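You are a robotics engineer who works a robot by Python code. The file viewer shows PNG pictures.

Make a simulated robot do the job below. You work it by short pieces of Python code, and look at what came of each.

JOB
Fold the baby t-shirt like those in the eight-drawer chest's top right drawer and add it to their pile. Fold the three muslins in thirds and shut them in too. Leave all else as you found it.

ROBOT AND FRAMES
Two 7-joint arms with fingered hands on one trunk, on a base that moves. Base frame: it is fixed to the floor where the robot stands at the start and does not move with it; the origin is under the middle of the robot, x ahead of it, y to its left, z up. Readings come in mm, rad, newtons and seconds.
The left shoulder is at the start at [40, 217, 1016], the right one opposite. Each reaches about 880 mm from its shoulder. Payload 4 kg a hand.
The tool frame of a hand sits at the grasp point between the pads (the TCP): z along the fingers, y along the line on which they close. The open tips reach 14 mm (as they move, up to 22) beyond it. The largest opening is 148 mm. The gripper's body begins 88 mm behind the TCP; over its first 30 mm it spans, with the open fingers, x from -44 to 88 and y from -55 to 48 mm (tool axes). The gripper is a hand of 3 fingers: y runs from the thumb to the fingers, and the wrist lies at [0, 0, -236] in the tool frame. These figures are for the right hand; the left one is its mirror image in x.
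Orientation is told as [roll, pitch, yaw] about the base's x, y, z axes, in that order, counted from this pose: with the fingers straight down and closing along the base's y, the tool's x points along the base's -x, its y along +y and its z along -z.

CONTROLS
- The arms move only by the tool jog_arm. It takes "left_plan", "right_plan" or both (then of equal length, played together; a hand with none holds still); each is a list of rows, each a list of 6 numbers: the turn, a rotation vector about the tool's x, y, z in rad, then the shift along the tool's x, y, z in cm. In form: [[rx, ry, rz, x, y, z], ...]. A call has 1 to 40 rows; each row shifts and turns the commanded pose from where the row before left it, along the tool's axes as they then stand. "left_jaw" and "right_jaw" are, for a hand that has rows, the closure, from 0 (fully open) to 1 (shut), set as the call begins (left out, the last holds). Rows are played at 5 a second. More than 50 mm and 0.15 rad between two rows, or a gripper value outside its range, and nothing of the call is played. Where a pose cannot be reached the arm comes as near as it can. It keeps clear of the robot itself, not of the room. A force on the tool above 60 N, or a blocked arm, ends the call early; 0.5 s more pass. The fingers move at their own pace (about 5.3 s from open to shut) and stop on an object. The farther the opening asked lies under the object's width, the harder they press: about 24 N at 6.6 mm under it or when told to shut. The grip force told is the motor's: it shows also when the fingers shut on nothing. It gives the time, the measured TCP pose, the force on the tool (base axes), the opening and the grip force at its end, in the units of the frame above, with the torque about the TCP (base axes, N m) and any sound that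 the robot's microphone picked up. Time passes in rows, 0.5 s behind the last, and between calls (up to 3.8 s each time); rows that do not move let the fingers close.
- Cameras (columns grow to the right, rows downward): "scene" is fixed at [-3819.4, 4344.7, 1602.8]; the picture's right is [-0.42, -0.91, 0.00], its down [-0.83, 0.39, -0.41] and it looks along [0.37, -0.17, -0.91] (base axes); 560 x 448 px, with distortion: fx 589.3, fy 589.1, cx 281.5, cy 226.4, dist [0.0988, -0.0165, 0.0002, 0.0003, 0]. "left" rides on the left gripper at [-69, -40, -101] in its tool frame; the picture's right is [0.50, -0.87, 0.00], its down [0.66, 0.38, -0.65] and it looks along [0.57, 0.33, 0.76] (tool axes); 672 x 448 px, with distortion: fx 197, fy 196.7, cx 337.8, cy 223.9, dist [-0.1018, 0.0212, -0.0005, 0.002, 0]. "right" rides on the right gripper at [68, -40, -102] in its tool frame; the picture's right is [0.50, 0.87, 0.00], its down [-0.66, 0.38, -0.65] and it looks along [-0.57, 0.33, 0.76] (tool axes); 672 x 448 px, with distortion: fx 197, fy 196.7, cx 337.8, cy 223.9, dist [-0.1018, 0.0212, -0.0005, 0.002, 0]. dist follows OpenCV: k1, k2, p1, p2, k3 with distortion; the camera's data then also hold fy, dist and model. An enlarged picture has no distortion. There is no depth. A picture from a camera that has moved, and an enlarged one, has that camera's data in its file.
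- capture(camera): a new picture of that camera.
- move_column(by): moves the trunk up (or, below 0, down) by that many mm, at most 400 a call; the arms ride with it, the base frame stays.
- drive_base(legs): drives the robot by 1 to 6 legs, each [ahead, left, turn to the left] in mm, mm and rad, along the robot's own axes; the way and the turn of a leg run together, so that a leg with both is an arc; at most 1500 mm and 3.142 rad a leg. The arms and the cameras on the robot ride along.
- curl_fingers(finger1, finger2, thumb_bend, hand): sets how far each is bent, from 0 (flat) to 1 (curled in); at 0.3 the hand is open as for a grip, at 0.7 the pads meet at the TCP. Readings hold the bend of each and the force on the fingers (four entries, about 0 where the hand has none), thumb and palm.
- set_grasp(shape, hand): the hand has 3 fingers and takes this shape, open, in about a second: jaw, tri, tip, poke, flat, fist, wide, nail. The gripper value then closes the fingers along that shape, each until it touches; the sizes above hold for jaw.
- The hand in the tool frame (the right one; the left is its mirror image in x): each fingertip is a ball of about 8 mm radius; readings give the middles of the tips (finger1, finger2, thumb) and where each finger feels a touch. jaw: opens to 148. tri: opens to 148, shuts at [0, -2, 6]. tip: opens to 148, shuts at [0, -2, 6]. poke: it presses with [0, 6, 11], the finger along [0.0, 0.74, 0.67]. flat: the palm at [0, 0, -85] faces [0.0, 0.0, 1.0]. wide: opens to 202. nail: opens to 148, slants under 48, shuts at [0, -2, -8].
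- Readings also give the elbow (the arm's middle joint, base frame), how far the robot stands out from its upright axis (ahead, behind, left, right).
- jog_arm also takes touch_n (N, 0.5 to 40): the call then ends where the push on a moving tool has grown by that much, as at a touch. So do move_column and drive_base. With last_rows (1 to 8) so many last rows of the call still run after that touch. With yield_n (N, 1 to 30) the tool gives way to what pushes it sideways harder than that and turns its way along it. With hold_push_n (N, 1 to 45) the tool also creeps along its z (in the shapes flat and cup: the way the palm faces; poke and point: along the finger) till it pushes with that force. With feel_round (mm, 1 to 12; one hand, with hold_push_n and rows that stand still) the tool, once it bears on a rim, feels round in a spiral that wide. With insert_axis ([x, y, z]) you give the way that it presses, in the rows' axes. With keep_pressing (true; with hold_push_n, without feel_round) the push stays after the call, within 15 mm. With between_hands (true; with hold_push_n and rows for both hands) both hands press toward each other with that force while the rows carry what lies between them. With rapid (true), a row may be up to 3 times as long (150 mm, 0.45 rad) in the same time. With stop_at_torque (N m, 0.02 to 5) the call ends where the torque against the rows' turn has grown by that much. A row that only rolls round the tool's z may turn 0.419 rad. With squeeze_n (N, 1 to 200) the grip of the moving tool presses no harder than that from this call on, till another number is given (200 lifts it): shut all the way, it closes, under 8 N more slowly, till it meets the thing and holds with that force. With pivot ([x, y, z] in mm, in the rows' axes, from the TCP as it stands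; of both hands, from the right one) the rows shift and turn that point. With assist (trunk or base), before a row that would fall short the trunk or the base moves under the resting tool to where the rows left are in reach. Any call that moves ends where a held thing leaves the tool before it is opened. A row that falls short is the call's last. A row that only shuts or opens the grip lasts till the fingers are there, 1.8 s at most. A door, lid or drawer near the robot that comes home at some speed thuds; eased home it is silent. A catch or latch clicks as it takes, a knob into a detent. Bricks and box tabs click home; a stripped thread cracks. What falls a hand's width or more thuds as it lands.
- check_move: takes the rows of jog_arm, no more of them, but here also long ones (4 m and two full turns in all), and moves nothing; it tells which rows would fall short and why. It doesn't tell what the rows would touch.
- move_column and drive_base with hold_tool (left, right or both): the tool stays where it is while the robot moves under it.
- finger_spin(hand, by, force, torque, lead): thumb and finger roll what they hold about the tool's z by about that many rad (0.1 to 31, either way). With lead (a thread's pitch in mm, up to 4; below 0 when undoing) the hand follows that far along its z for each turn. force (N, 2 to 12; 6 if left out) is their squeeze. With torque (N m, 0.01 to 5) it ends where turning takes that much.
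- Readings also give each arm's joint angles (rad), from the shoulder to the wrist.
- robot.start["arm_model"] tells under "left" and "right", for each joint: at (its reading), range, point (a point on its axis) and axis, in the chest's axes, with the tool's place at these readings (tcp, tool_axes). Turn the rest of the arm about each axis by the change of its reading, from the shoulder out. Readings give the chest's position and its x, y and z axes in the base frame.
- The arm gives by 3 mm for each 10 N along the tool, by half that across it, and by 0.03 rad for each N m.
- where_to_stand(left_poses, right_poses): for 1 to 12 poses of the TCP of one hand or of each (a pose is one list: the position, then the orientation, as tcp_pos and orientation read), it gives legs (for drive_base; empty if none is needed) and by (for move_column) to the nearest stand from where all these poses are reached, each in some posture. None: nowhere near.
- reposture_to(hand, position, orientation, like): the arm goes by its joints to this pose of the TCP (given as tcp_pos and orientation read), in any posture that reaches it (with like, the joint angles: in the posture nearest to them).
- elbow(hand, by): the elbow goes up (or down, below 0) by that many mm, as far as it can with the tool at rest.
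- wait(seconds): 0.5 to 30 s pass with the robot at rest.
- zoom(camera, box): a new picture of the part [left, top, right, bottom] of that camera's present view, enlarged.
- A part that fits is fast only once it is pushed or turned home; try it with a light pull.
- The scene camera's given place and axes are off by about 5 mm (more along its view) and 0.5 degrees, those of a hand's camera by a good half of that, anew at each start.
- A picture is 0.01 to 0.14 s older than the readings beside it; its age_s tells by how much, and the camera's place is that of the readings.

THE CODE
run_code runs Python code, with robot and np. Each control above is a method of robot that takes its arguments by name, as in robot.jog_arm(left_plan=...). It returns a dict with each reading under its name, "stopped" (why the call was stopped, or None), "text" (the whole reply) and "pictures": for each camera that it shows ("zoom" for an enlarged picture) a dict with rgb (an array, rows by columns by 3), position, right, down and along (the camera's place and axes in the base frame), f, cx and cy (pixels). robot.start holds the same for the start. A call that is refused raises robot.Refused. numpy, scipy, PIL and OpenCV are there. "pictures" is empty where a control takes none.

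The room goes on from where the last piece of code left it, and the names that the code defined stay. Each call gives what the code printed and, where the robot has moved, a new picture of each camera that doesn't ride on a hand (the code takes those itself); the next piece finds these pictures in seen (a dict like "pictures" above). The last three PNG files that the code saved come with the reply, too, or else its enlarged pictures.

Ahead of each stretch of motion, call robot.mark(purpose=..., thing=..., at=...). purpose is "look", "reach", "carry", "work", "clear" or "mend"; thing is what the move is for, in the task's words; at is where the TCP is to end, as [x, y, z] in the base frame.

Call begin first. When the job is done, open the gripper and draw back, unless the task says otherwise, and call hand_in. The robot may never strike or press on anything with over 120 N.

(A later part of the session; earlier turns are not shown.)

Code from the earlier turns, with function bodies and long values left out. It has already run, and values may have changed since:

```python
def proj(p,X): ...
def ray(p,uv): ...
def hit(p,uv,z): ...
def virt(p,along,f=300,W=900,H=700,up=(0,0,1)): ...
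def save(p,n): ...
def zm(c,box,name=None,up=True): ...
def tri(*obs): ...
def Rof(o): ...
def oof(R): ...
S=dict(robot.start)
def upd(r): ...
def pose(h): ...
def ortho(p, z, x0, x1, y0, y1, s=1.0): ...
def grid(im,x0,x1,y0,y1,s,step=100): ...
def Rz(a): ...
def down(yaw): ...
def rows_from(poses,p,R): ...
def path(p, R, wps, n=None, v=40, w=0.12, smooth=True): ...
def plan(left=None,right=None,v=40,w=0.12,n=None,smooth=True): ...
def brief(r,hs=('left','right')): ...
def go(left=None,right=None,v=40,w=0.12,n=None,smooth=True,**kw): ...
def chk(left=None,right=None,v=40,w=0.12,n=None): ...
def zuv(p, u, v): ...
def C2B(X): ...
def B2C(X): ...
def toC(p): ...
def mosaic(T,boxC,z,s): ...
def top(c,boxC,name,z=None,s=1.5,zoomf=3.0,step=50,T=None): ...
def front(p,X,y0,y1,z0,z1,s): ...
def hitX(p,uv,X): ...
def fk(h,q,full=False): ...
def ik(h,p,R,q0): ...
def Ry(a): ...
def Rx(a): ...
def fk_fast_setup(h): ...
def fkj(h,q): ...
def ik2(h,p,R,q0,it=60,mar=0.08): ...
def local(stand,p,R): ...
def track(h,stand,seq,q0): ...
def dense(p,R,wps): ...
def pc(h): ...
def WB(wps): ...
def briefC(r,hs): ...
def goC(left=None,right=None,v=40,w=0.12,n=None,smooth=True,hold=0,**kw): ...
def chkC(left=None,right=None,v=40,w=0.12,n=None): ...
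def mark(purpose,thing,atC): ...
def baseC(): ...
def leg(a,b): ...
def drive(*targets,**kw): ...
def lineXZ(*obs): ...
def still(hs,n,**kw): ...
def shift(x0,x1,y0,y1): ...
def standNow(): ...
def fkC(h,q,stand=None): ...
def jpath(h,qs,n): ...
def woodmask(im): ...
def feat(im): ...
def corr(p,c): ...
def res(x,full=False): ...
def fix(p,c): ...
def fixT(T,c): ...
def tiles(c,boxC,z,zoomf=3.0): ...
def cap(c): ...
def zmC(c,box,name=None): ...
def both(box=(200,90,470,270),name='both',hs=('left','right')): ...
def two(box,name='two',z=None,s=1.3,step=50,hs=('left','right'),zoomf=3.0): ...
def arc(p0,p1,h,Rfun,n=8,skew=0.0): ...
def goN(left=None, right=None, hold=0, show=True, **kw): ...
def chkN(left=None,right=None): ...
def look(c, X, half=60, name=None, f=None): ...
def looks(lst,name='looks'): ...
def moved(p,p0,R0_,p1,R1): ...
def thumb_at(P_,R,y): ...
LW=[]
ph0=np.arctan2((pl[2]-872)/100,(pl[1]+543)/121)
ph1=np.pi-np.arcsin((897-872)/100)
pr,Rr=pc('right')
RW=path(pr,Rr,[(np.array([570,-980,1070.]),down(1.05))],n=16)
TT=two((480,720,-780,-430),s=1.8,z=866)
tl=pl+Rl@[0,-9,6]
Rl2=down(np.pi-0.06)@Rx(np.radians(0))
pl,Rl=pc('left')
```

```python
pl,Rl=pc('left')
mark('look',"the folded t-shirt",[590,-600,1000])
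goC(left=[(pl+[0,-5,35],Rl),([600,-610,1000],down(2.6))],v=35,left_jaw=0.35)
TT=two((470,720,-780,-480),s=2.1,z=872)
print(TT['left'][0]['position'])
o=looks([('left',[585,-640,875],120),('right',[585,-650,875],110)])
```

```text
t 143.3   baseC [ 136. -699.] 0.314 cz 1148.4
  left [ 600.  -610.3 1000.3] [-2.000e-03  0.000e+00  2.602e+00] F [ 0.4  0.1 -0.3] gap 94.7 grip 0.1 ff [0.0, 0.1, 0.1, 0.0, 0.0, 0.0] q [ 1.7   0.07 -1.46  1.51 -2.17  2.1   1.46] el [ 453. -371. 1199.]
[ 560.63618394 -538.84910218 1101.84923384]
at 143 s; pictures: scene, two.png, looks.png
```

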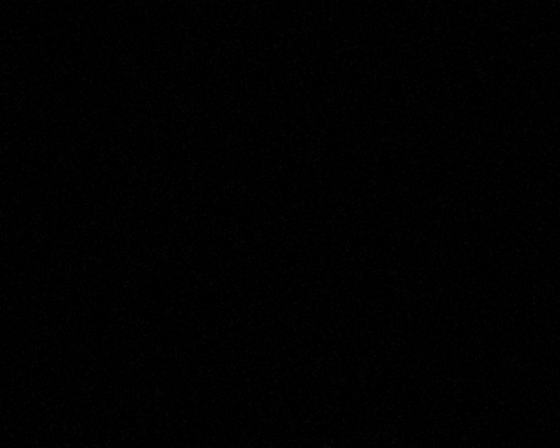

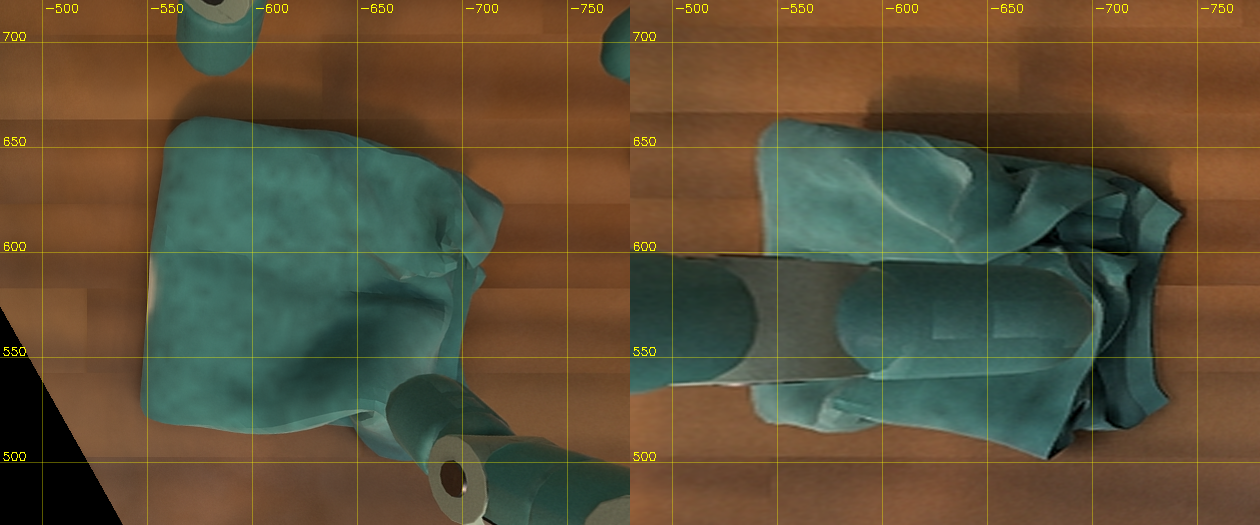

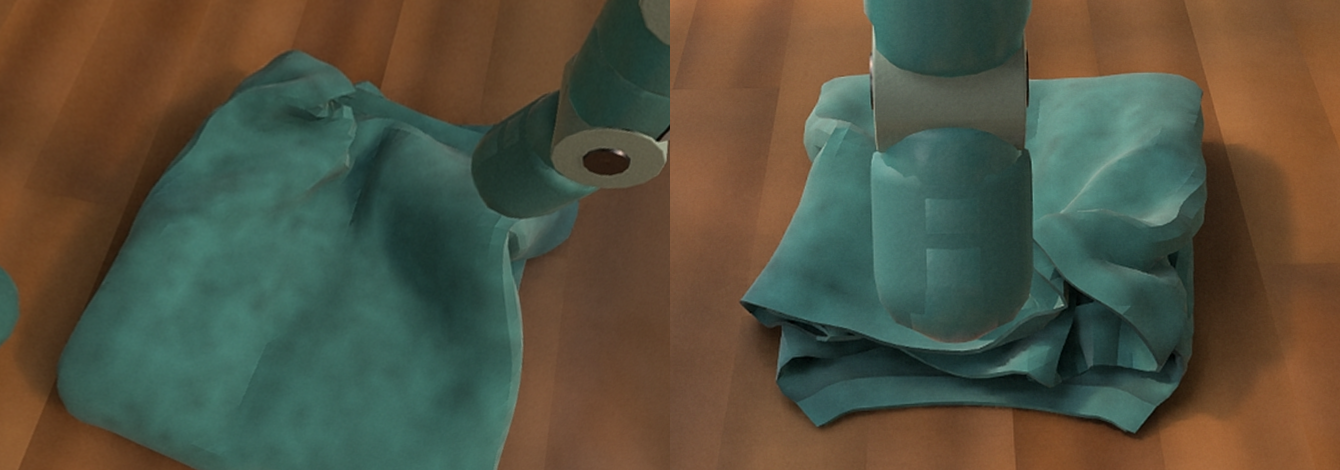

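```python
Rs=down(np.pi-0.1)@Rx(np.radians(12))
def fing_at(P_,R,y): return np.array(P_,float)-R@[0,y,6]
s0=fing_at([589,-607,883],Rs,29.4);s1=fing_at([583,-660,882],Rs,29.4);s2=fing_at([577,-712,879],Rs,29.4)
mark('work',"the t-shirt's hem (smooth it)",s2)
goC(left=[(s0+[0,5,35],Rs),(s0,Rs)],v=30,left_jaw=0.31)
goC(left=[(s1,Rs)],v=10)
o=looks([('left',[585,-650,875],110),('right',[585,-650,875],110)],'l1')
```

```text
t 145.2   baseC [ 136. -699.] 0.314 cz 1148.4
  left [ 591.4 -579.7  894.3] [-0.208  0.     3.039] F [0.3 0.5 1.1] gap 99.5 grip 0.1 ff [0.0, 0.0, 0.0, 0.0, 0.1, 0.0] q [ 1.55  0.05 -1.61  1.59 -2.41  2.12  1.96] el [ 458. -377. 1141.]
t 146.9   baseC [ 136. -699.] 0.314 cz 1145.8
  left [ 586.3 -632.3  894.2] [-0.208  0.     3.039] F [0.7 0.7 1.2] gap 99.5 grip 0.0 ff [0.0, 0.1, 0.0, 0.0, 0.0, 0.1] q [ 1.54 -0.07 -1.6   1.52 -2.43  2.15  2.  ] el [ 468. -421. 1136.]
at 148 s; pictures: scene, l1.png
```

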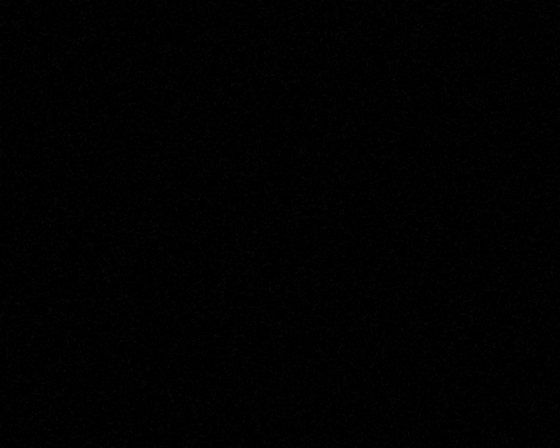

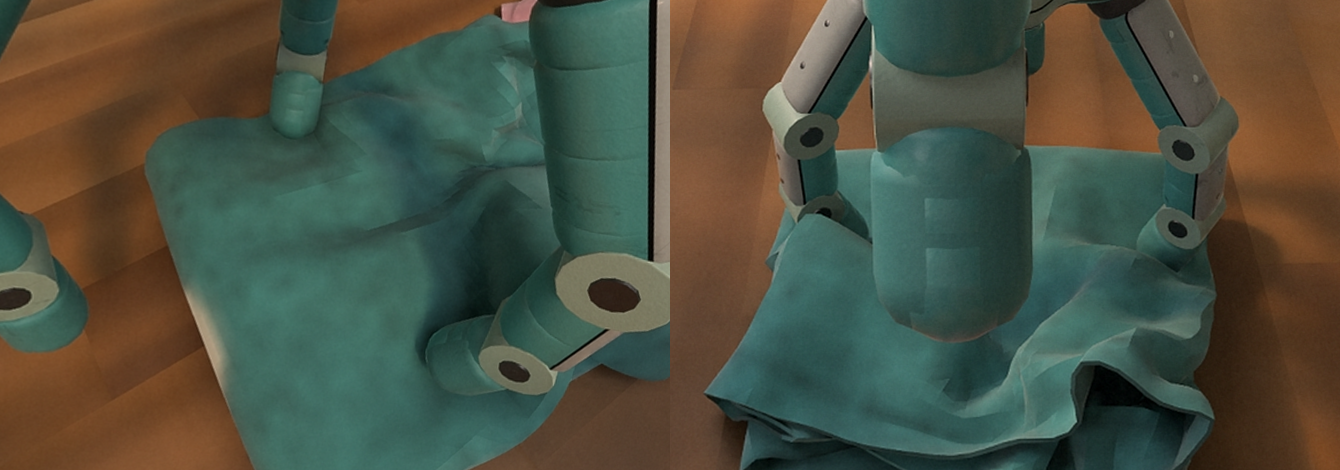

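```python
TT=two((470,720,-830,-530),s=2.1,z=866)
print(TT['left'][0]['position'])
o=looks([('left',[585,-690,875],130),('right',[585,-700,870],120)],'l1')
```

```text
[ 518.33858066 -606.19066458 1001.75049912]
at 148 s; pictures: two.png, l1.png
```

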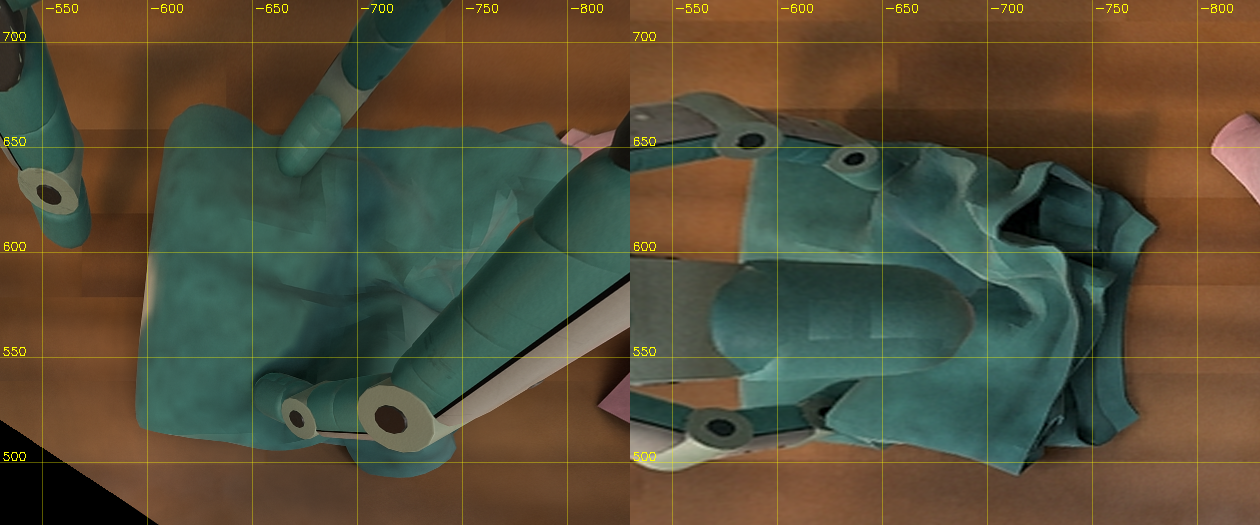

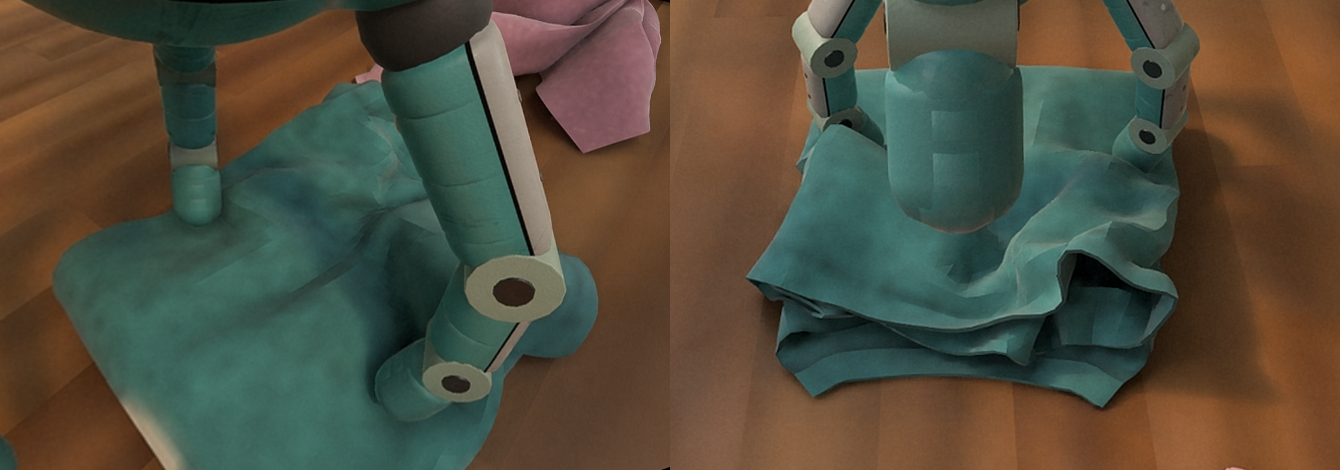

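```python
pl,Rl=pc('left')
Ra=down(np.pi-0.09)@Rx(np.radians(-4));Rb=down(np.pi-0.02)@Rx(np.radians(-3))
th=np.array([580,-638,870.])
a0=thumb_at(th,Ra,-50.5);a1=thumb_at(th,Rb,-71.5)
goC(left=[(pl+[0,-5,28],Rl),(a0+[0,0,45],Ra)],v=20,left_jaw=0.42)
goC(left=[(a0,Ra)],v=12)
o=looks([('left',[585,-700,872],110),('right',[585,-700,870],110)],'l1')
goC(left=[(a1,Rb)],n=8,smooth=False,left_jaw=0.14)
o=looks([('left',[585,-700,872],110),('right',[585,-700,870],110)],'l2')
```

```text
t 149.2   baseC [ 136. -699.] 0.314 cz 1145.8
  left [ 575.4 -687.5  924.8] [6.800e-02 2.000e-03 3.056e+00] F [ 0.6  0.3 -0.5] gap 84.8 grip 0.0 ff [0.0, 0.0, 0.1, 0.1, 0.0, 0.0] q [ 1.47 -0.06 -1.39  1.57 -2.36  2.08  2.07] el [ 466. -416. 1115.]
t 150.5   baseC [ 136. -699.] 0.314 cz 1145.9
  left [ 575.9 -688.4  880.6] [6.600e-02 2.000e-03 3.056e+00] F [0.  0.4 3. ] gap 84.8 grip 0.1 ff [0.1, 0.1, 0.0, 0.0, 0.0, 0.0] q [ 1.39 -0.05 -1.44  1.56 -2.41  2.02  2.09] el [ 463. -417. 1085.]
t 152.8   baseC [ 136. -699.] 0.314 cz 1145.8
  left [ 578.  -708.8  879.2] [ 0.052 -0.005  3.115] F [0.5 1.  1.9] gap 67.8 grip 1.3 ff [0.1, 0.1, 0.0, 0.0, 0.1, 0.0] q [ 1.39 -0.12 -1.44  1.49 -2.42  2.03  2.14] el [ 465. -440. 1086.]
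at 153 s; pictures: scene, l1.png, l2.png
```

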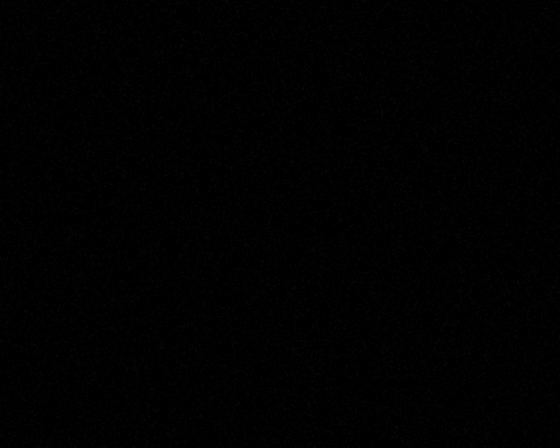

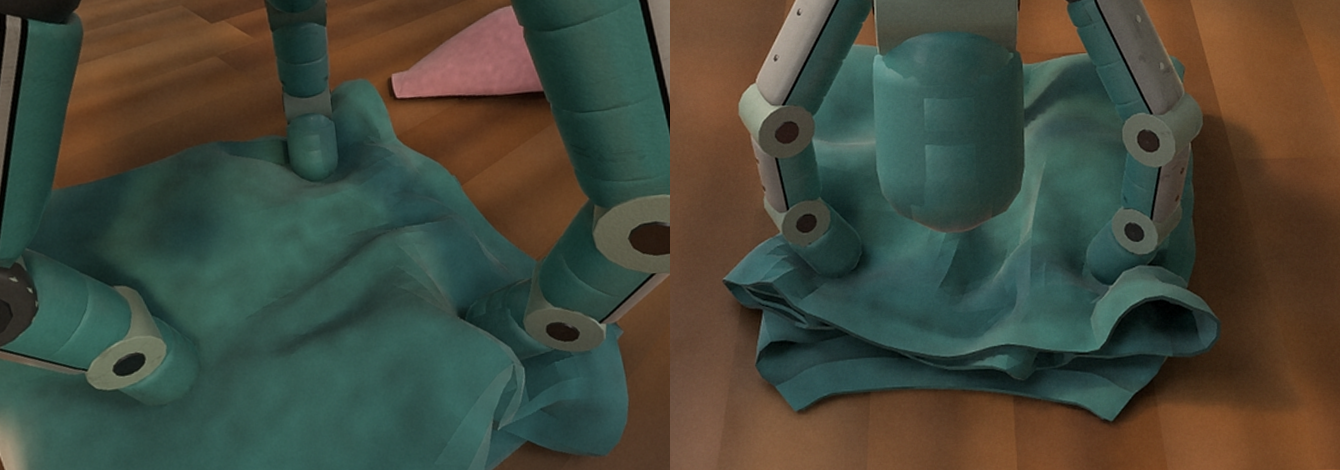

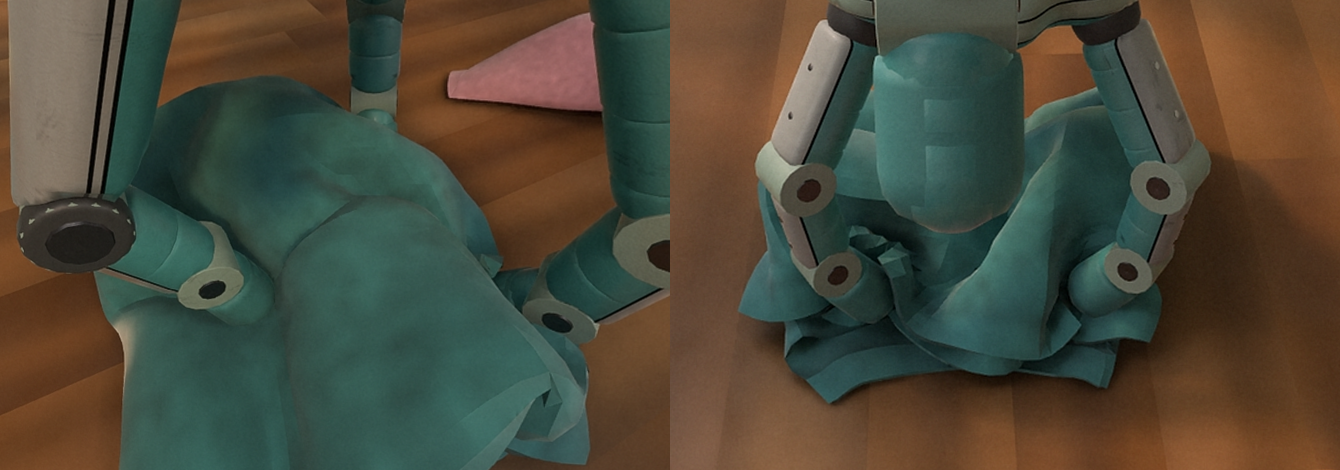

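```python
print(S['text'])
TT=two((470,720,-830,-530),s=2.1,z=866)
save(cap('left'),'raw')
```

```text
t: 152.8
left_tcp_pos: [751.9, -520.7, 879.2]
left_orientation: [0.052, -0.005, -2.887]
left_force: [0.2, 1.1, 1.9]
left_wrist_torque: [0.02, 0.1, 0.02]
left_finger_gap: 67.8
left_grip_force: 1.3
left_shape: jaw
left_bend: [0.52, 0.54, 0.51]
left_finger forces: [0.1, 0.1, 0.0, 0.0, 0.1, 0.0]
left_fingertips: [[-36.7, 20.6, 5.6], [32.8, 18.4, 4.9], [-0.1, -42.2, 5.5]]
left_joint angles: [1.391, -0.117, -1.442, 1.494, -2.423, 2.03, 2.142]
left_elbow: [569.0, -293.9, 1086.0]
right_tcp_pos: [818.6, -782.2, 1071.0]
right_orientation: [0.004, -0.003, 1.333]
right_force: [0.5, -0.4, 0.7]
right_wrist_torque: [0.07, 0.09, -0.01]
right_finger_gap: 102.1
right_grip_force: 0.0
right_shape: jaw
right_bend: [0.42, 0.42, 0.43]
right_finger forces: [0.0, 0.0, 0.0, 0.0, 0.1, 0.0]
right_fingertips: [[50.2, 30.3, 6.6], [-50.7, 30.8, 6.1], [-0.2, -60.4, 6.2]]
right_joint angles: [2.393, 1.354, -1.916, 2.128, -2.068, 2.374, 0.744]
right_elbow: [741.0, -1037.0, 1217.0]
left joints allow a turn about the tool's z of: [5.411, -1.047]
trunk travel left (down, up): [-319.0, 186.0]
robot x, y, heading: [324.0, -633.7, 0.595]
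stands out: [480.0, 280.0, 280.0, 640.0]
chest position: [328.9, -633.7, 1145.8]
chest axes: [[0.828, 0.5606, -0.0037], [-0.5606, 0.8281, 0.0023], [0.0043, 0.0001, 1.0]]
at 153 s; pictures: two.png, raw.png
```

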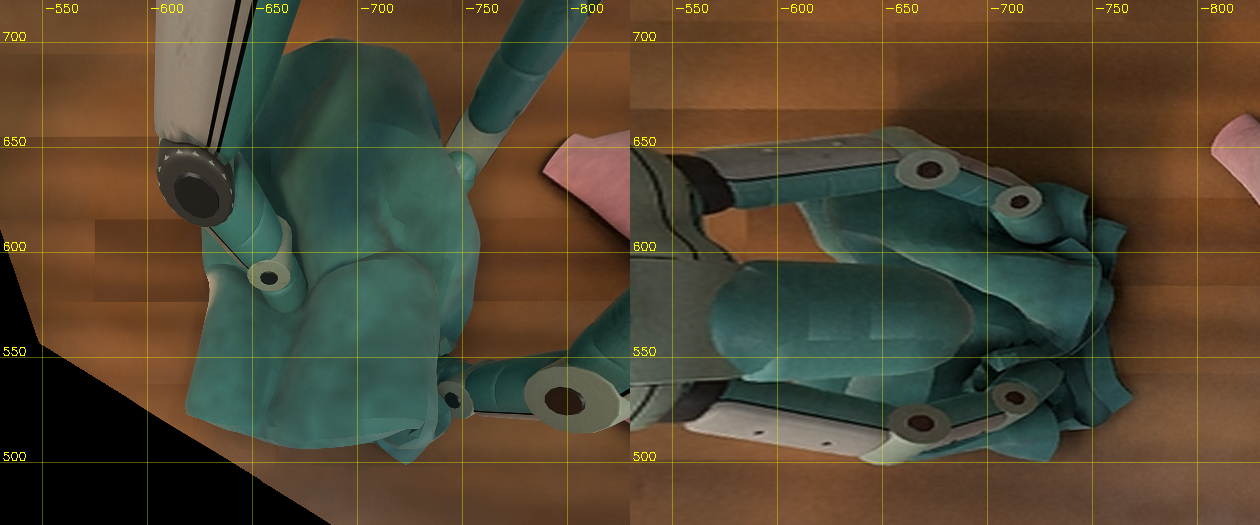

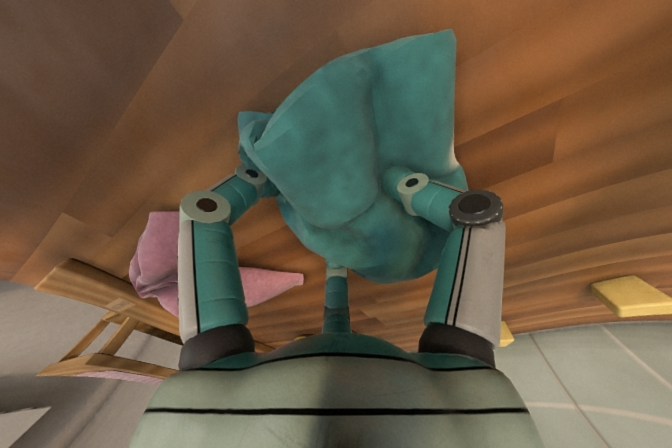

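```python
mark('mend',"the folded t-shirt (bunched up)",[578,-709,880])
still(['left'],4,left_jaw=0.35)
print(S['left_bend'],S['left_fingertips'])
o=looks([('left',[585,-700,872],110),('right',[585,-700,870],110)],'l2')
```

```text
t 154.8   baseC [ 136. -699.] 0.314 cz 1145.9
  left [ 578.2 -708.8  879.4] [ 0.052 -0.004  3.115] F [0.3 1.1 2.6] gap 97.3 grip 0.1 ff [0.0, 0.1, 0.0, 0.1, 0.1, 0.0] q [ 1.39 -0.12 -1.44  1.5  -2.42  2.03  2.14] el [ 465. -440. 1086.]
  >> left_mean force: [0.41, 0.19, 1.99]
  >> right_mean force: [0.6, -0.18, 0.65]
[0.44, 0.44, 0.44] [[-49.2, 27.8, 6.1], [48.4, 28.1, 6.7], [-0.6, -57.7, 4.9]]
at 155 s; pictures: scene, l2.png
```

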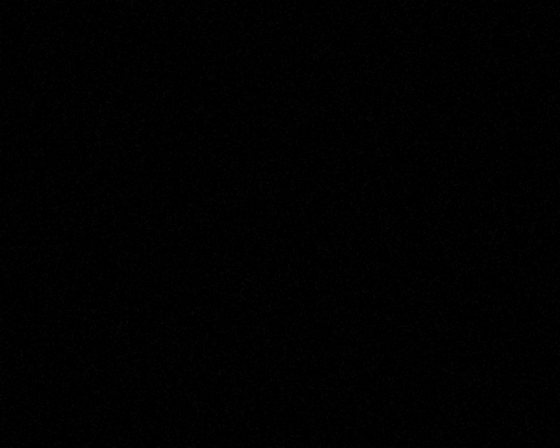

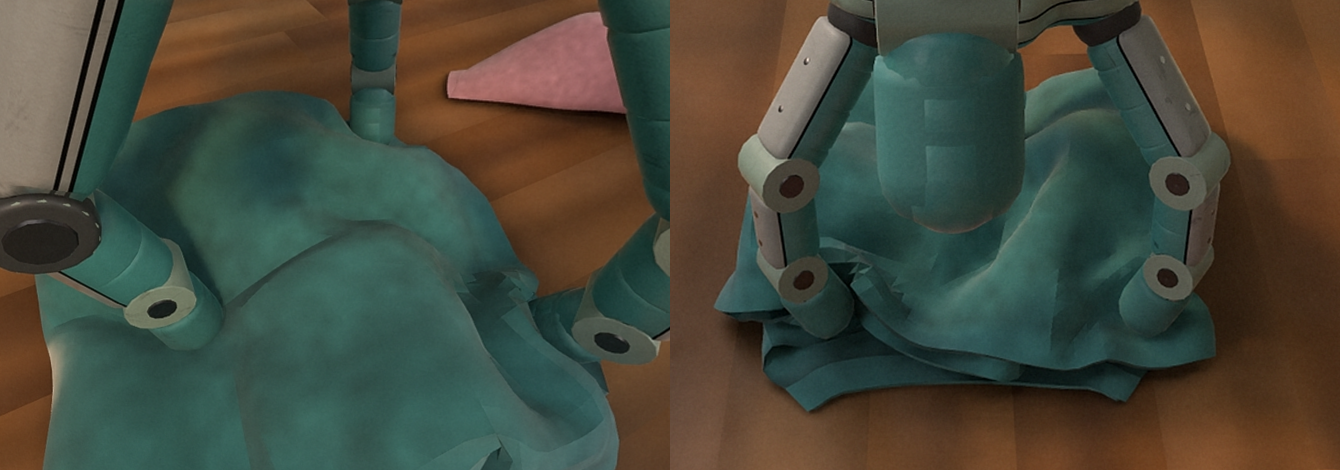

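```python
still(['left'],4,left_jaw=0.14)
print(S['left_bend'],S['left_fingertips'])
o=looks([('left',[585,-700,872],110),('right',[585,-700,870],110)],'l2')
TT=two((470,720,-830,-530),s=2.1,z=866)
```

```text
t 156.8   baseC [ 136. -699.] 0.314 cz 1145.9
  left [ 578.1 -708.2  879.8] [ 0.047 -0.004  3.117] F [0.5 1.1 3. ] gap 111.4 grip 1.9 ff [0.0, 0.0, 0.1, 0.1, 0.0, 0.0] q [ 1.4  -0.12 -1.44  1.49 -2.42  2.03  2.14] el [ 466. -441. 1087.]
  >> left_mean force: [0.46, 0.59, 2.5]
  >> right_mean force: [0.59, -0.2, 0.68]
[0.43, 0.43, 0.38] [[-49.7, 27.3, 7.5], [51.1, 28.8, 7.5], [0.4, -65.7, 7.0]]
at 157 s; pictures: scene, l2.png, two.png
```

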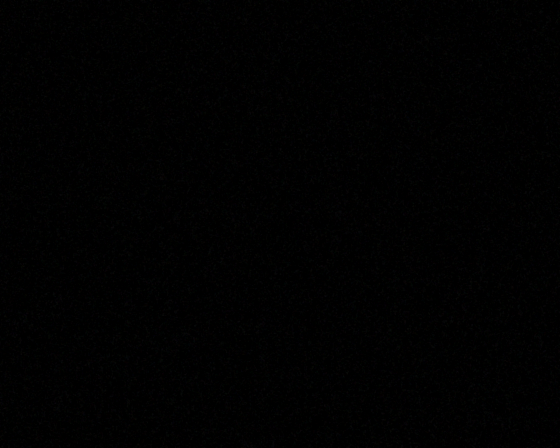

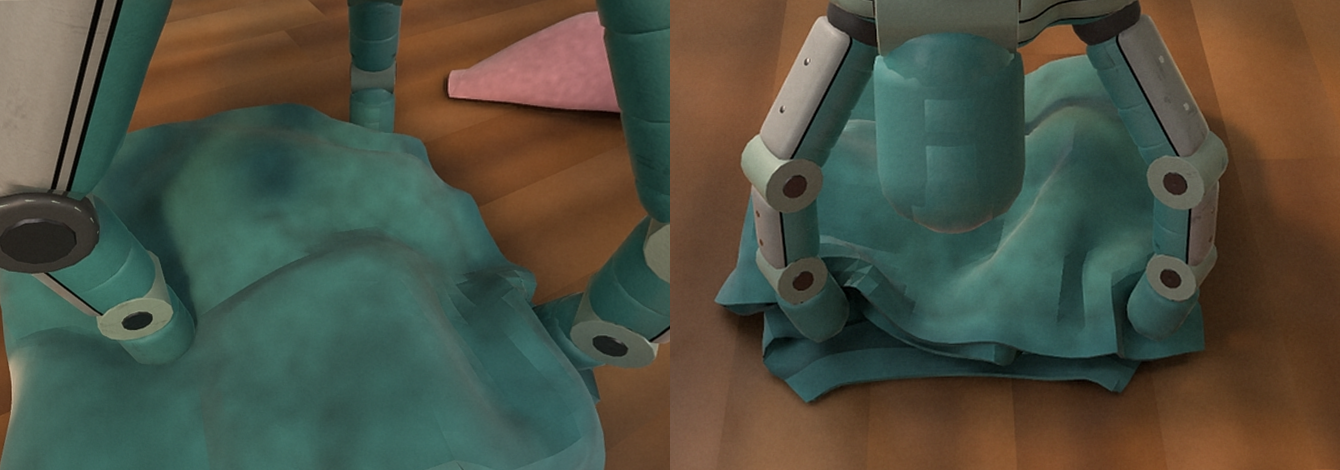

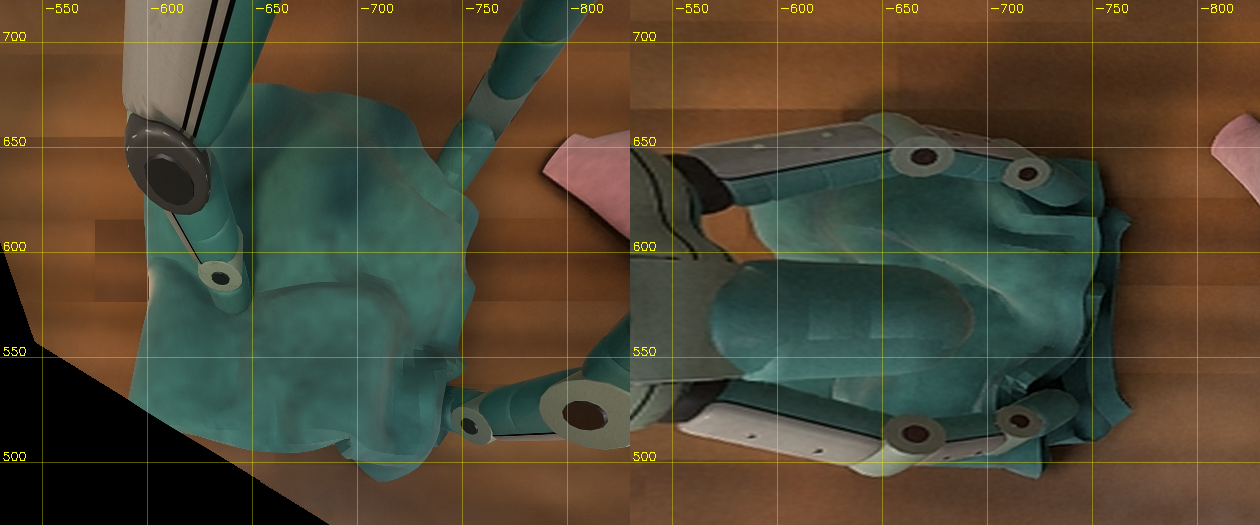

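```python
pl,Rl=pc('left')
mark('clear',"the folded t-shirt",[590,-670,980])
goC(left=[(pl+[0,0,45],Rl),([595,-660,985],down(2.75))],v=25,left_jaw=0.25)
TT=two((470,720,-830,-530),s=2.1,z=870)
print(TT['left'][0]['position'])
o=looks([('left',[585,-690,875],120),('right',[585,-700,870],110)],'l2')
```

```text
t 158.8   baseC [ 136. -699.] 0.314 cz 1148.1
  left [ 595.2 -659.5  983.2] [0.01  0.005 2.752] F [ 0.3  0.2 -0.6] gap 108.8 grip 0.0 ff [0.1, 0.1, 0.0, 0.1, 0.0, 0.0] q [ 1.64 -0.04 -1.42  1.48 -2.25  2.12  1.66] el [ 465. -410. 1177.]
[ 545.90728216 -593.61490126 1084.02465181]
at 159 s; pictures: scene, two.png, l2.png
```

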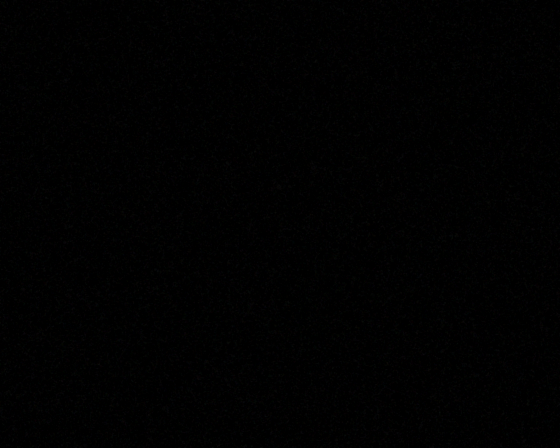

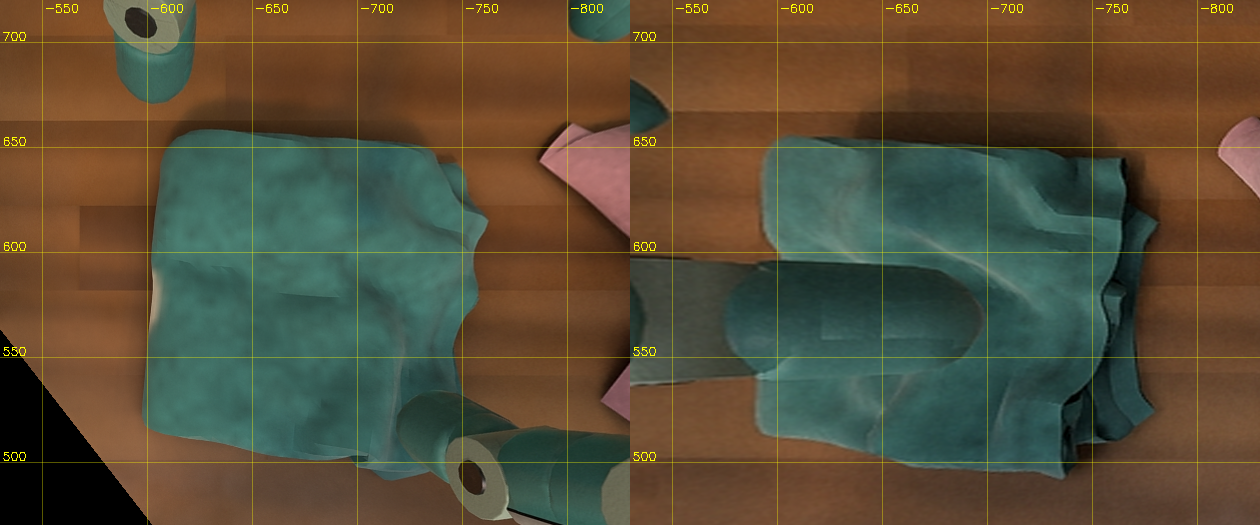

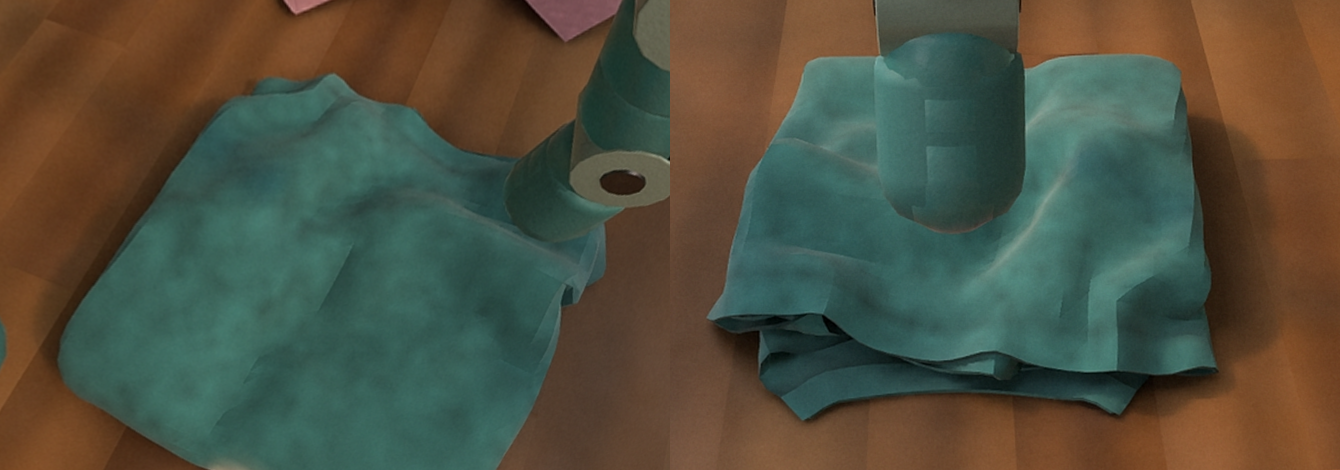

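```python
mark('reach',"the folded t-shirt's collar end",[569,-759,872])
r=upd(robot.curl_fingers(finger1=0.675,finger2=0.675,thumb_bend=0.455,hand='left'));briefC(r,['left']);print(S['left_fingertips'],S['left_bend'],S['left_shape'])
Rg=down(np.pi-0.06)@Rx(np.radians(5))
ft=np.mean(S['left_fingertips'][:2],0)
g=np.array([569,-767,866.])-Rg@ft
print(g,g+Rg@S['left_fingertips'][2])
goC(left=[(g+[0,0,35],Rg),(g+[0,0,8],Rg)],v=30)
print(S['left_fingertips'])
o=looks([('left',[570,-745,870],80),('right',[570,-745,868],90)],'l2')
```

```text
t 160.2   baseC [ 136. -699.] 0.314 cz 1148.2
  left [ 595.3 -660.   983.4] [0.011 0.004 2.751] F [ 0.3 -0.1 -0.3] gap 51.5 grip 0.0 ff [0.0, 0.1, 0.0, 0.0, 0.0, 0.0] q [ 1.64 -0.04 -1.42  1.48 -2.25  2.12  1.66] el [ 466. -410. 1177.]
  >> left_mean force: [0.26, 0.13, -0.32]
  >> right_mean force: [0.75, 0.22, 0.2]
[[-16.9, 9.5, 6.9], [17.7, 10.4, 7.0], [0.4, -55.1, 6.1]] [0.63, 0.63, 0.45] fingers
[ 569.1587691  -757.68635607  873.79075279] [ 572.88137316 -702.38809341  872.51624656]
t 162.2   baseC [ 136. -699.] 0.314 cz 1148.2
  left [ 568.9 -758.   881.5] [-8.60e-02 -2.00e-03  3.08e+00] F [0.3 0.2 0. ] gap 47.4 grip 0.1 ff [0.0, 0.1, 0.0, 0.0, 0.1, 0.1] q [ 1.45 -0.32 -1.53  1.34 -2.44  2.09  2.13] el [ 469. -513. 1110.]
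[[-12.4, 6.6, 5.5], [12.4, 6.1, 5.6], [0.4, -55.1, 6.1]]
at 162 s; pictures: scene, l2.png
```

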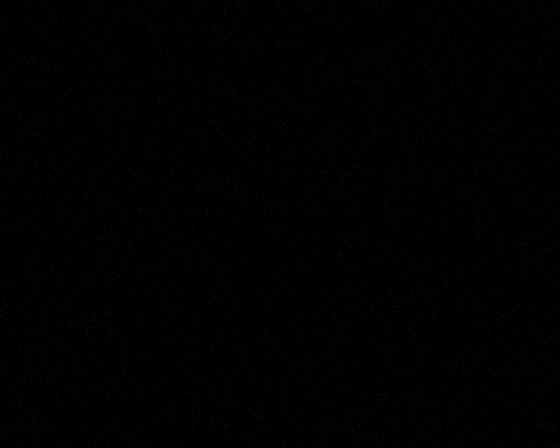

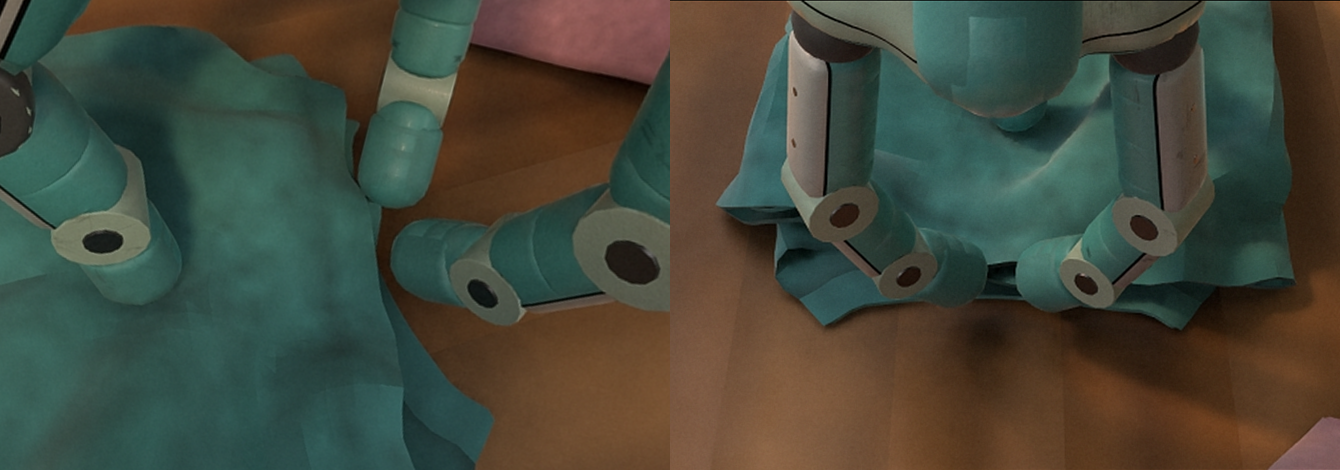

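```python
pl,Rl=pc('left')
goC(left=[([pl[0],pl[1],872],Rl)],n=2)
still(['left'],4,hold_push_n=8)
print(S['left_fingertips'])
r=upd(robot.curl_fingers(thumb_bend=0.58,hand='left'));briefC(r,['left']);print(S['left_fingertips'],S['left_bend'])
o=looks([('left',[570,-745,870],80),('right',[570,-755,868],90)],'l2')
```

```text
t 162.9   baseC [ 136. -699.] 0.314 cz 1148.2
  left [ 568.6 -757.1  872.4] [-8.60e-02 -2.00e-03  3.08e+00] F [0.4 0.4 1.7] gap 47.4 grip 0.1 ff [0.0, 0.0, 0.0, 0.1, 0.0, 0.0] q [ 1.44 -0.32 -1.54  1.34 -2.44  2.08  2.14] el [ 469. -512. 1104.]
t 164.2   baseC [ 136. -699.] 0.314 cz 1148.2
  left [ 568.7 -757.1  870.3] [-0.091  0.     3.08 ] F [0.8 0.3 7.7] gap 48.0 grip 2.2 ff [2.0, 2.2, 0.1, 0.0, 0.1, 0.1] q [ 1.43 -0.32 -1.55  1.33 -2.45  2.08  2.14] el [ 469. -514. 1103.]
  >> left_mean force: [0.41, 0.25, 4.83]
  >> left_touch: [[-8.1, 9.3, 14.2], [8.9, 10.0, 14.2], -]
  >> right_mean force: [0.6, 0.18, 0.68]
[[-11.8, 7.6, 4.4], [12.2, 6.8, 4.9], [0.4, -55.1, 6.1]]
t 165.3   baseC [ 136. -699.] 0.314 cz 1148.2
  left [ 568.7 -755.9  871.8] [-1.010e-01  2.000e-03  3.082e+00] F [ 0.7  3.  11.1] gap 29.8 grip 0.0 ff [0.0, 0.0, 0.0, 0.0, 0.0, 0.1] q [ 1.44 -0.32 -1.56  1.32 -2.45  2.09  2.13] el [ 469. -515. 1106.]
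  >> left_mean force: [0.34, 1.61, 10.19]
  >> right_mean force: [0.61, 0.18, 0.71]
[[-12.2, 6.0, 5.2], [11.9, 6.8, 6.3], [0.8, -36.7, 6.4]] [0.67, 0.67, 0.55]
at 165 s; pictures: scene, l2.png
```

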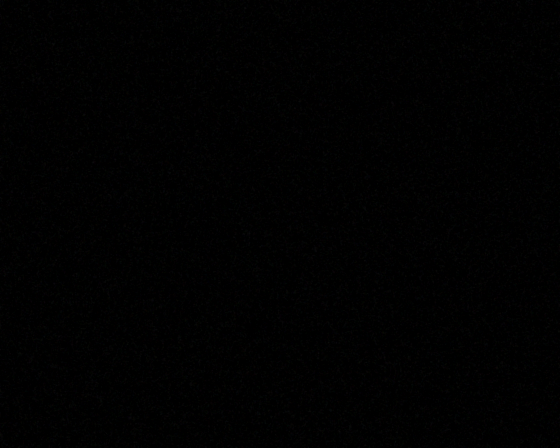

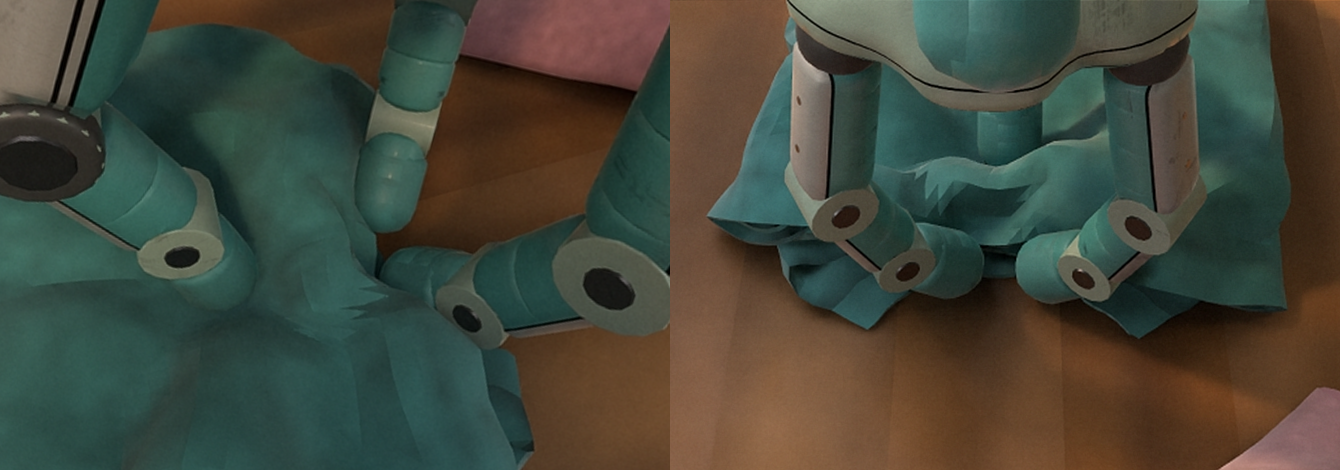

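```python
r=upd(robot.curl_fingers(thumb_bend=0.8,hand='left'));briefC(r,['left']);print(S['left_fingertips'],S['left_bend'])
still(['left'],4,left_jaw=1.0,hold_push_n=6);print(S['left_fingertips'],S['left_bend'])
o=looks([('left',[570,-755,870],80),('right',[570,-755,868],90)],'l1')
pl,Rl=pc('left')
mark('carry',"the folded t-shirt",[300,-322,740])
goC(left=[(pl+[0,3,20],Rl),(pl+[1,20,55],Rl)],v=12)
o=looks([('left',[570,-740,905],90),('right',[570,-740,900],100)],'l2')
```

```text
t 166.7   baseC [ 136. -699.] 0.314 cz 1148.2
  left [ 568.9 -756.1  872.2] [-9.100e-02  2.000e-03  3.082e+00] F [ 0.6  3.1 10.9] gap 5.4 grip 0.1 ff [0.0, 0.1, 0.1, 0.1, 0.0, 0.0] q [ 1.44 -0.32 -1.55  1.33 -2.45  2.08  2.14] el [ 469. -513. 1105.]
  >> left_mean force: [-0.21, 3.3, 11.48]
  >> right_mean force: [0.25, 0.33, 0.62]
[[-11.4, 12.0, 6.1], [12.4, 12.3, 6.2], [-0.6, -3.8, 1.8]] [0.65, 0.66, 0.69]
t 168.6   baseC [ 136. -699.] 0.314 cz 1148.2
  left [ 568.5 -758.3  873.7] [-0.089  0.     3.08 ] F [-0.1 -0.3  5.9] gap 8.0 grip 24.0 ff [0.1, 0.1, 0.0, 0.0, 0.0, 0.0] q [ 1.44 -0.32 -1.55  1.33 -2.44  2.08  2.13] el [ 469. -514. 1106.]
  >> left_mean force: [-0.18, -0.24, 6.0]
  >> right_mean force: [-0.62, 0.55, 1.1]
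[[-7.0, 7.6, 5.3], [8.2, 7.0, 4.7], [-0.2, -7.9, 3.7]] [0.69, 0.7, 0.68]
t 170.2   baseC [ 136. -699.] 0.314 cz 1148.2
  left [ 569.6 -737.9  926. ] [-8.70e-02 -2.00e-03  3.08e+00] F [ 0.2 -0.1 -0.5] gap 7.7 grip 23.8 ff [0.1, 0.0, 0.1, 0.0, 0.1, 0.0] q [ 1.55 -0.27 -1.49  1.4  -2.38  2.15  2.11] el [ 473. -493. 1143.]
at 170 s; pictures: scene, l1.png, l2.png
```

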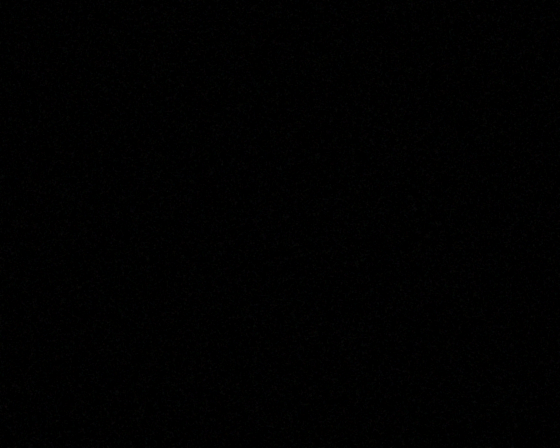

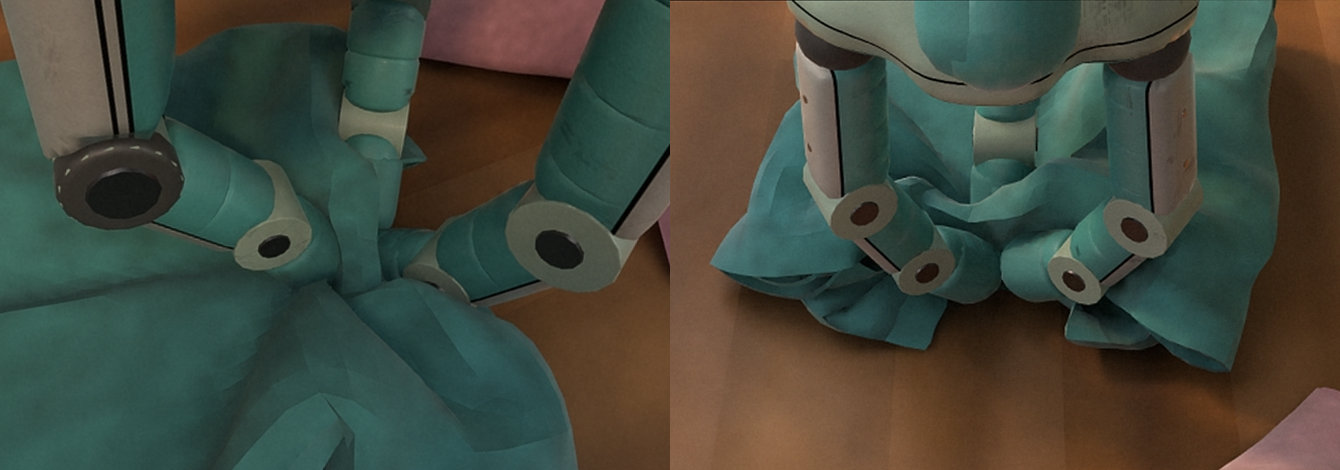

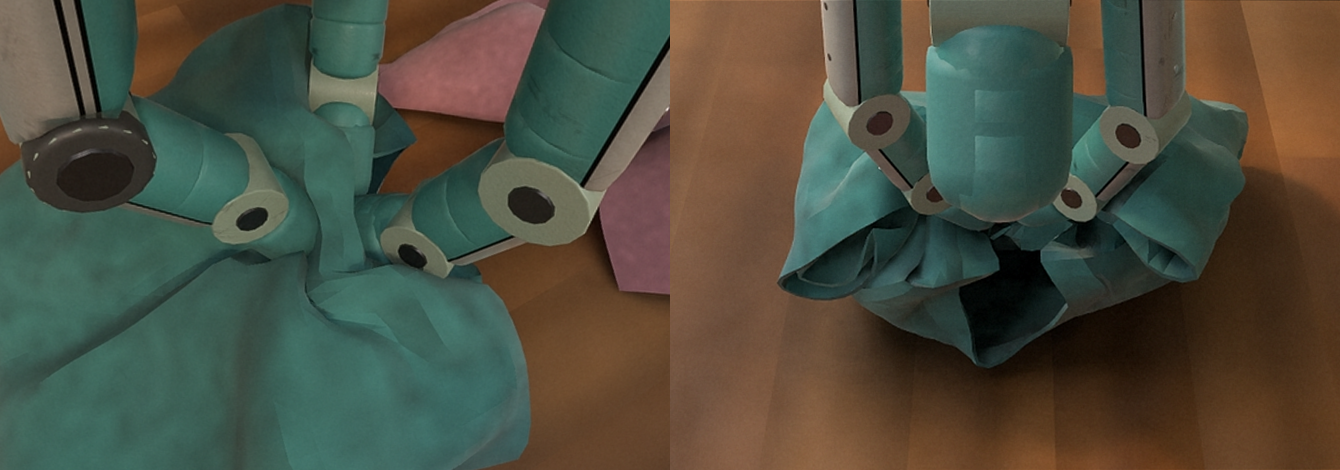

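```python
pl,Rl=pc('left')
Rv=down(np.pi-0.06)
goC(left=[([574,-700,975],Rv),([578,-660,1040],Rv)],v=22)
o=looks([('left',[578,-660,980],110),('right',[578,-660,975],130)],'l2')
q=np.array(S['left_joint angles'])
for st in [(136,-699,0.9,1148),(110,-720,0.9,1148),(110,-720,1.1,1148),(110,-720,0.8,1200)]:
    print(st);qq=np.array([2.06,0.48,-2.23,1.66,-1.53,1.36,0.21])
    for pt,tl in [((190,-322,960),0),((170,-322,845),0),((220,-322,790),-10),((270,-322,745),-15),((330,-322,745),0)]:
        qq,e,pts=ik2('left',*local(st,pt,down(np.pi/2)@Rx(np.radians(tl))),qq);print('  ',pt,round(e,1),np.round(qq,2),round(np.linalg.norm(pts[5]-pts[1])))
```

```text
t 172.4   baseC [ 136. -699.] 0.314 cz 1148.2
  left [ 578.2 -659.9 1040.6] [0.    0.    3.079] F [ 0.5  0.1 -0.7] gap 7.7 grip 24.3 ff [0.1, 0.1, 0.0, 0.0, 0.0, 0.0] q [ 1.74 -0.04 -1.36  1.5  -2.22  2.23  1.96] el [ 460. -411. 1215.]
(136, -699, 0.9, 1148)
   (190, -322, 960) 0.5 [ 2.27  0.71 -2.25  2.43 -1.69  1.27  0.23] 291
   (170, -322, 845) 8.1 [ 1.99  0.68 -2.43  2.43 -2.09  1.11  0.48] 291
   (220, -322, 790) 0.0 [ 1.82  0.41 -2.39  2.17 -1.96  1.14  0.45] 361
   (270, -322, 745) 0.3 [ 1.69  0.23 -2.37  1.88 -1.81  1.17  0.3 ] 433
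   (330, -322, 745) 0.0 [ 1.67  0.27 -2.31  1.9  -1.99  1.02  0.47] 429
(110, -720, 0.9, 1148)
   (190, -322, 960) 0.0 [ 2.24  0.67 -2.24  2.31 -1.66  1.28  0.14] 324
   (170, -322, 845) 0.0 [ 1.98  0.66 -2.4   2.35 -2.03  1.11  0.41] 313
   (220, -322, 790) 0.0 [ 1.81  0.39 -2.37  2.05 -1.87  1.15  0.31] 393
   (270, -322, 745) 0.3 [ 1.68  0.21 -2.36  1.75 -1.74  1.2   0.16] 464
   (330, -322, 745) 0.0 [ 1.66  0.25 -2.29  1.76 -1.89  1.02  0.33] 460
(110, -720, 1.1, 1148)
   (190, -322, 960) 0.0 [ 2.15  0.45 -2.14  2.15 -1.6   1.27  0.01] 367
   (170, -322, 845) 0.0 [ 1.93  0.43 -2.3   2.19 -1.9   1.09  0.25] 356
   (220, -322, 790) 0.0 [ 1.79  0.17 -2.3   1.88 -1.77  1.18  0.13] 435
   (270, -322, 745) 0.3 [ 1.66 -0.02 -2.32  1.56 -1.67  1.26 -0.03] 504
   (330, -322, 745) 0.0 [ 1.63  0.02 -2.24  1.57 -1.78  1.06  0.12] 500
(110, -720, 0.8, 1200)
   (190, -322, 960) 0.1 [ 2.17  0.76 -2.38  2.41 -1.85  1.2   0.33] 298
   (170, -322, 845) 0.1 [ 1.86  0.75 -2.49  2.37 -2.27  1.09  0.56] 308
   (220, -322, 790) 0.0 [ 1.7   0.47 -2.43  2.05 -2.02  1.09  0.45] 392
   (270, -322, 745) 0.4 [ 1.58  0.29 -2.41  1.74 -1.83  1.13  0.27] 466
   (330, -322, 745) 0.0 [ 1.56  0.33 -2.34  1.76 -2.01  0.96  0.45] 462
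at 173 s; pictures: scene, l2.png
```

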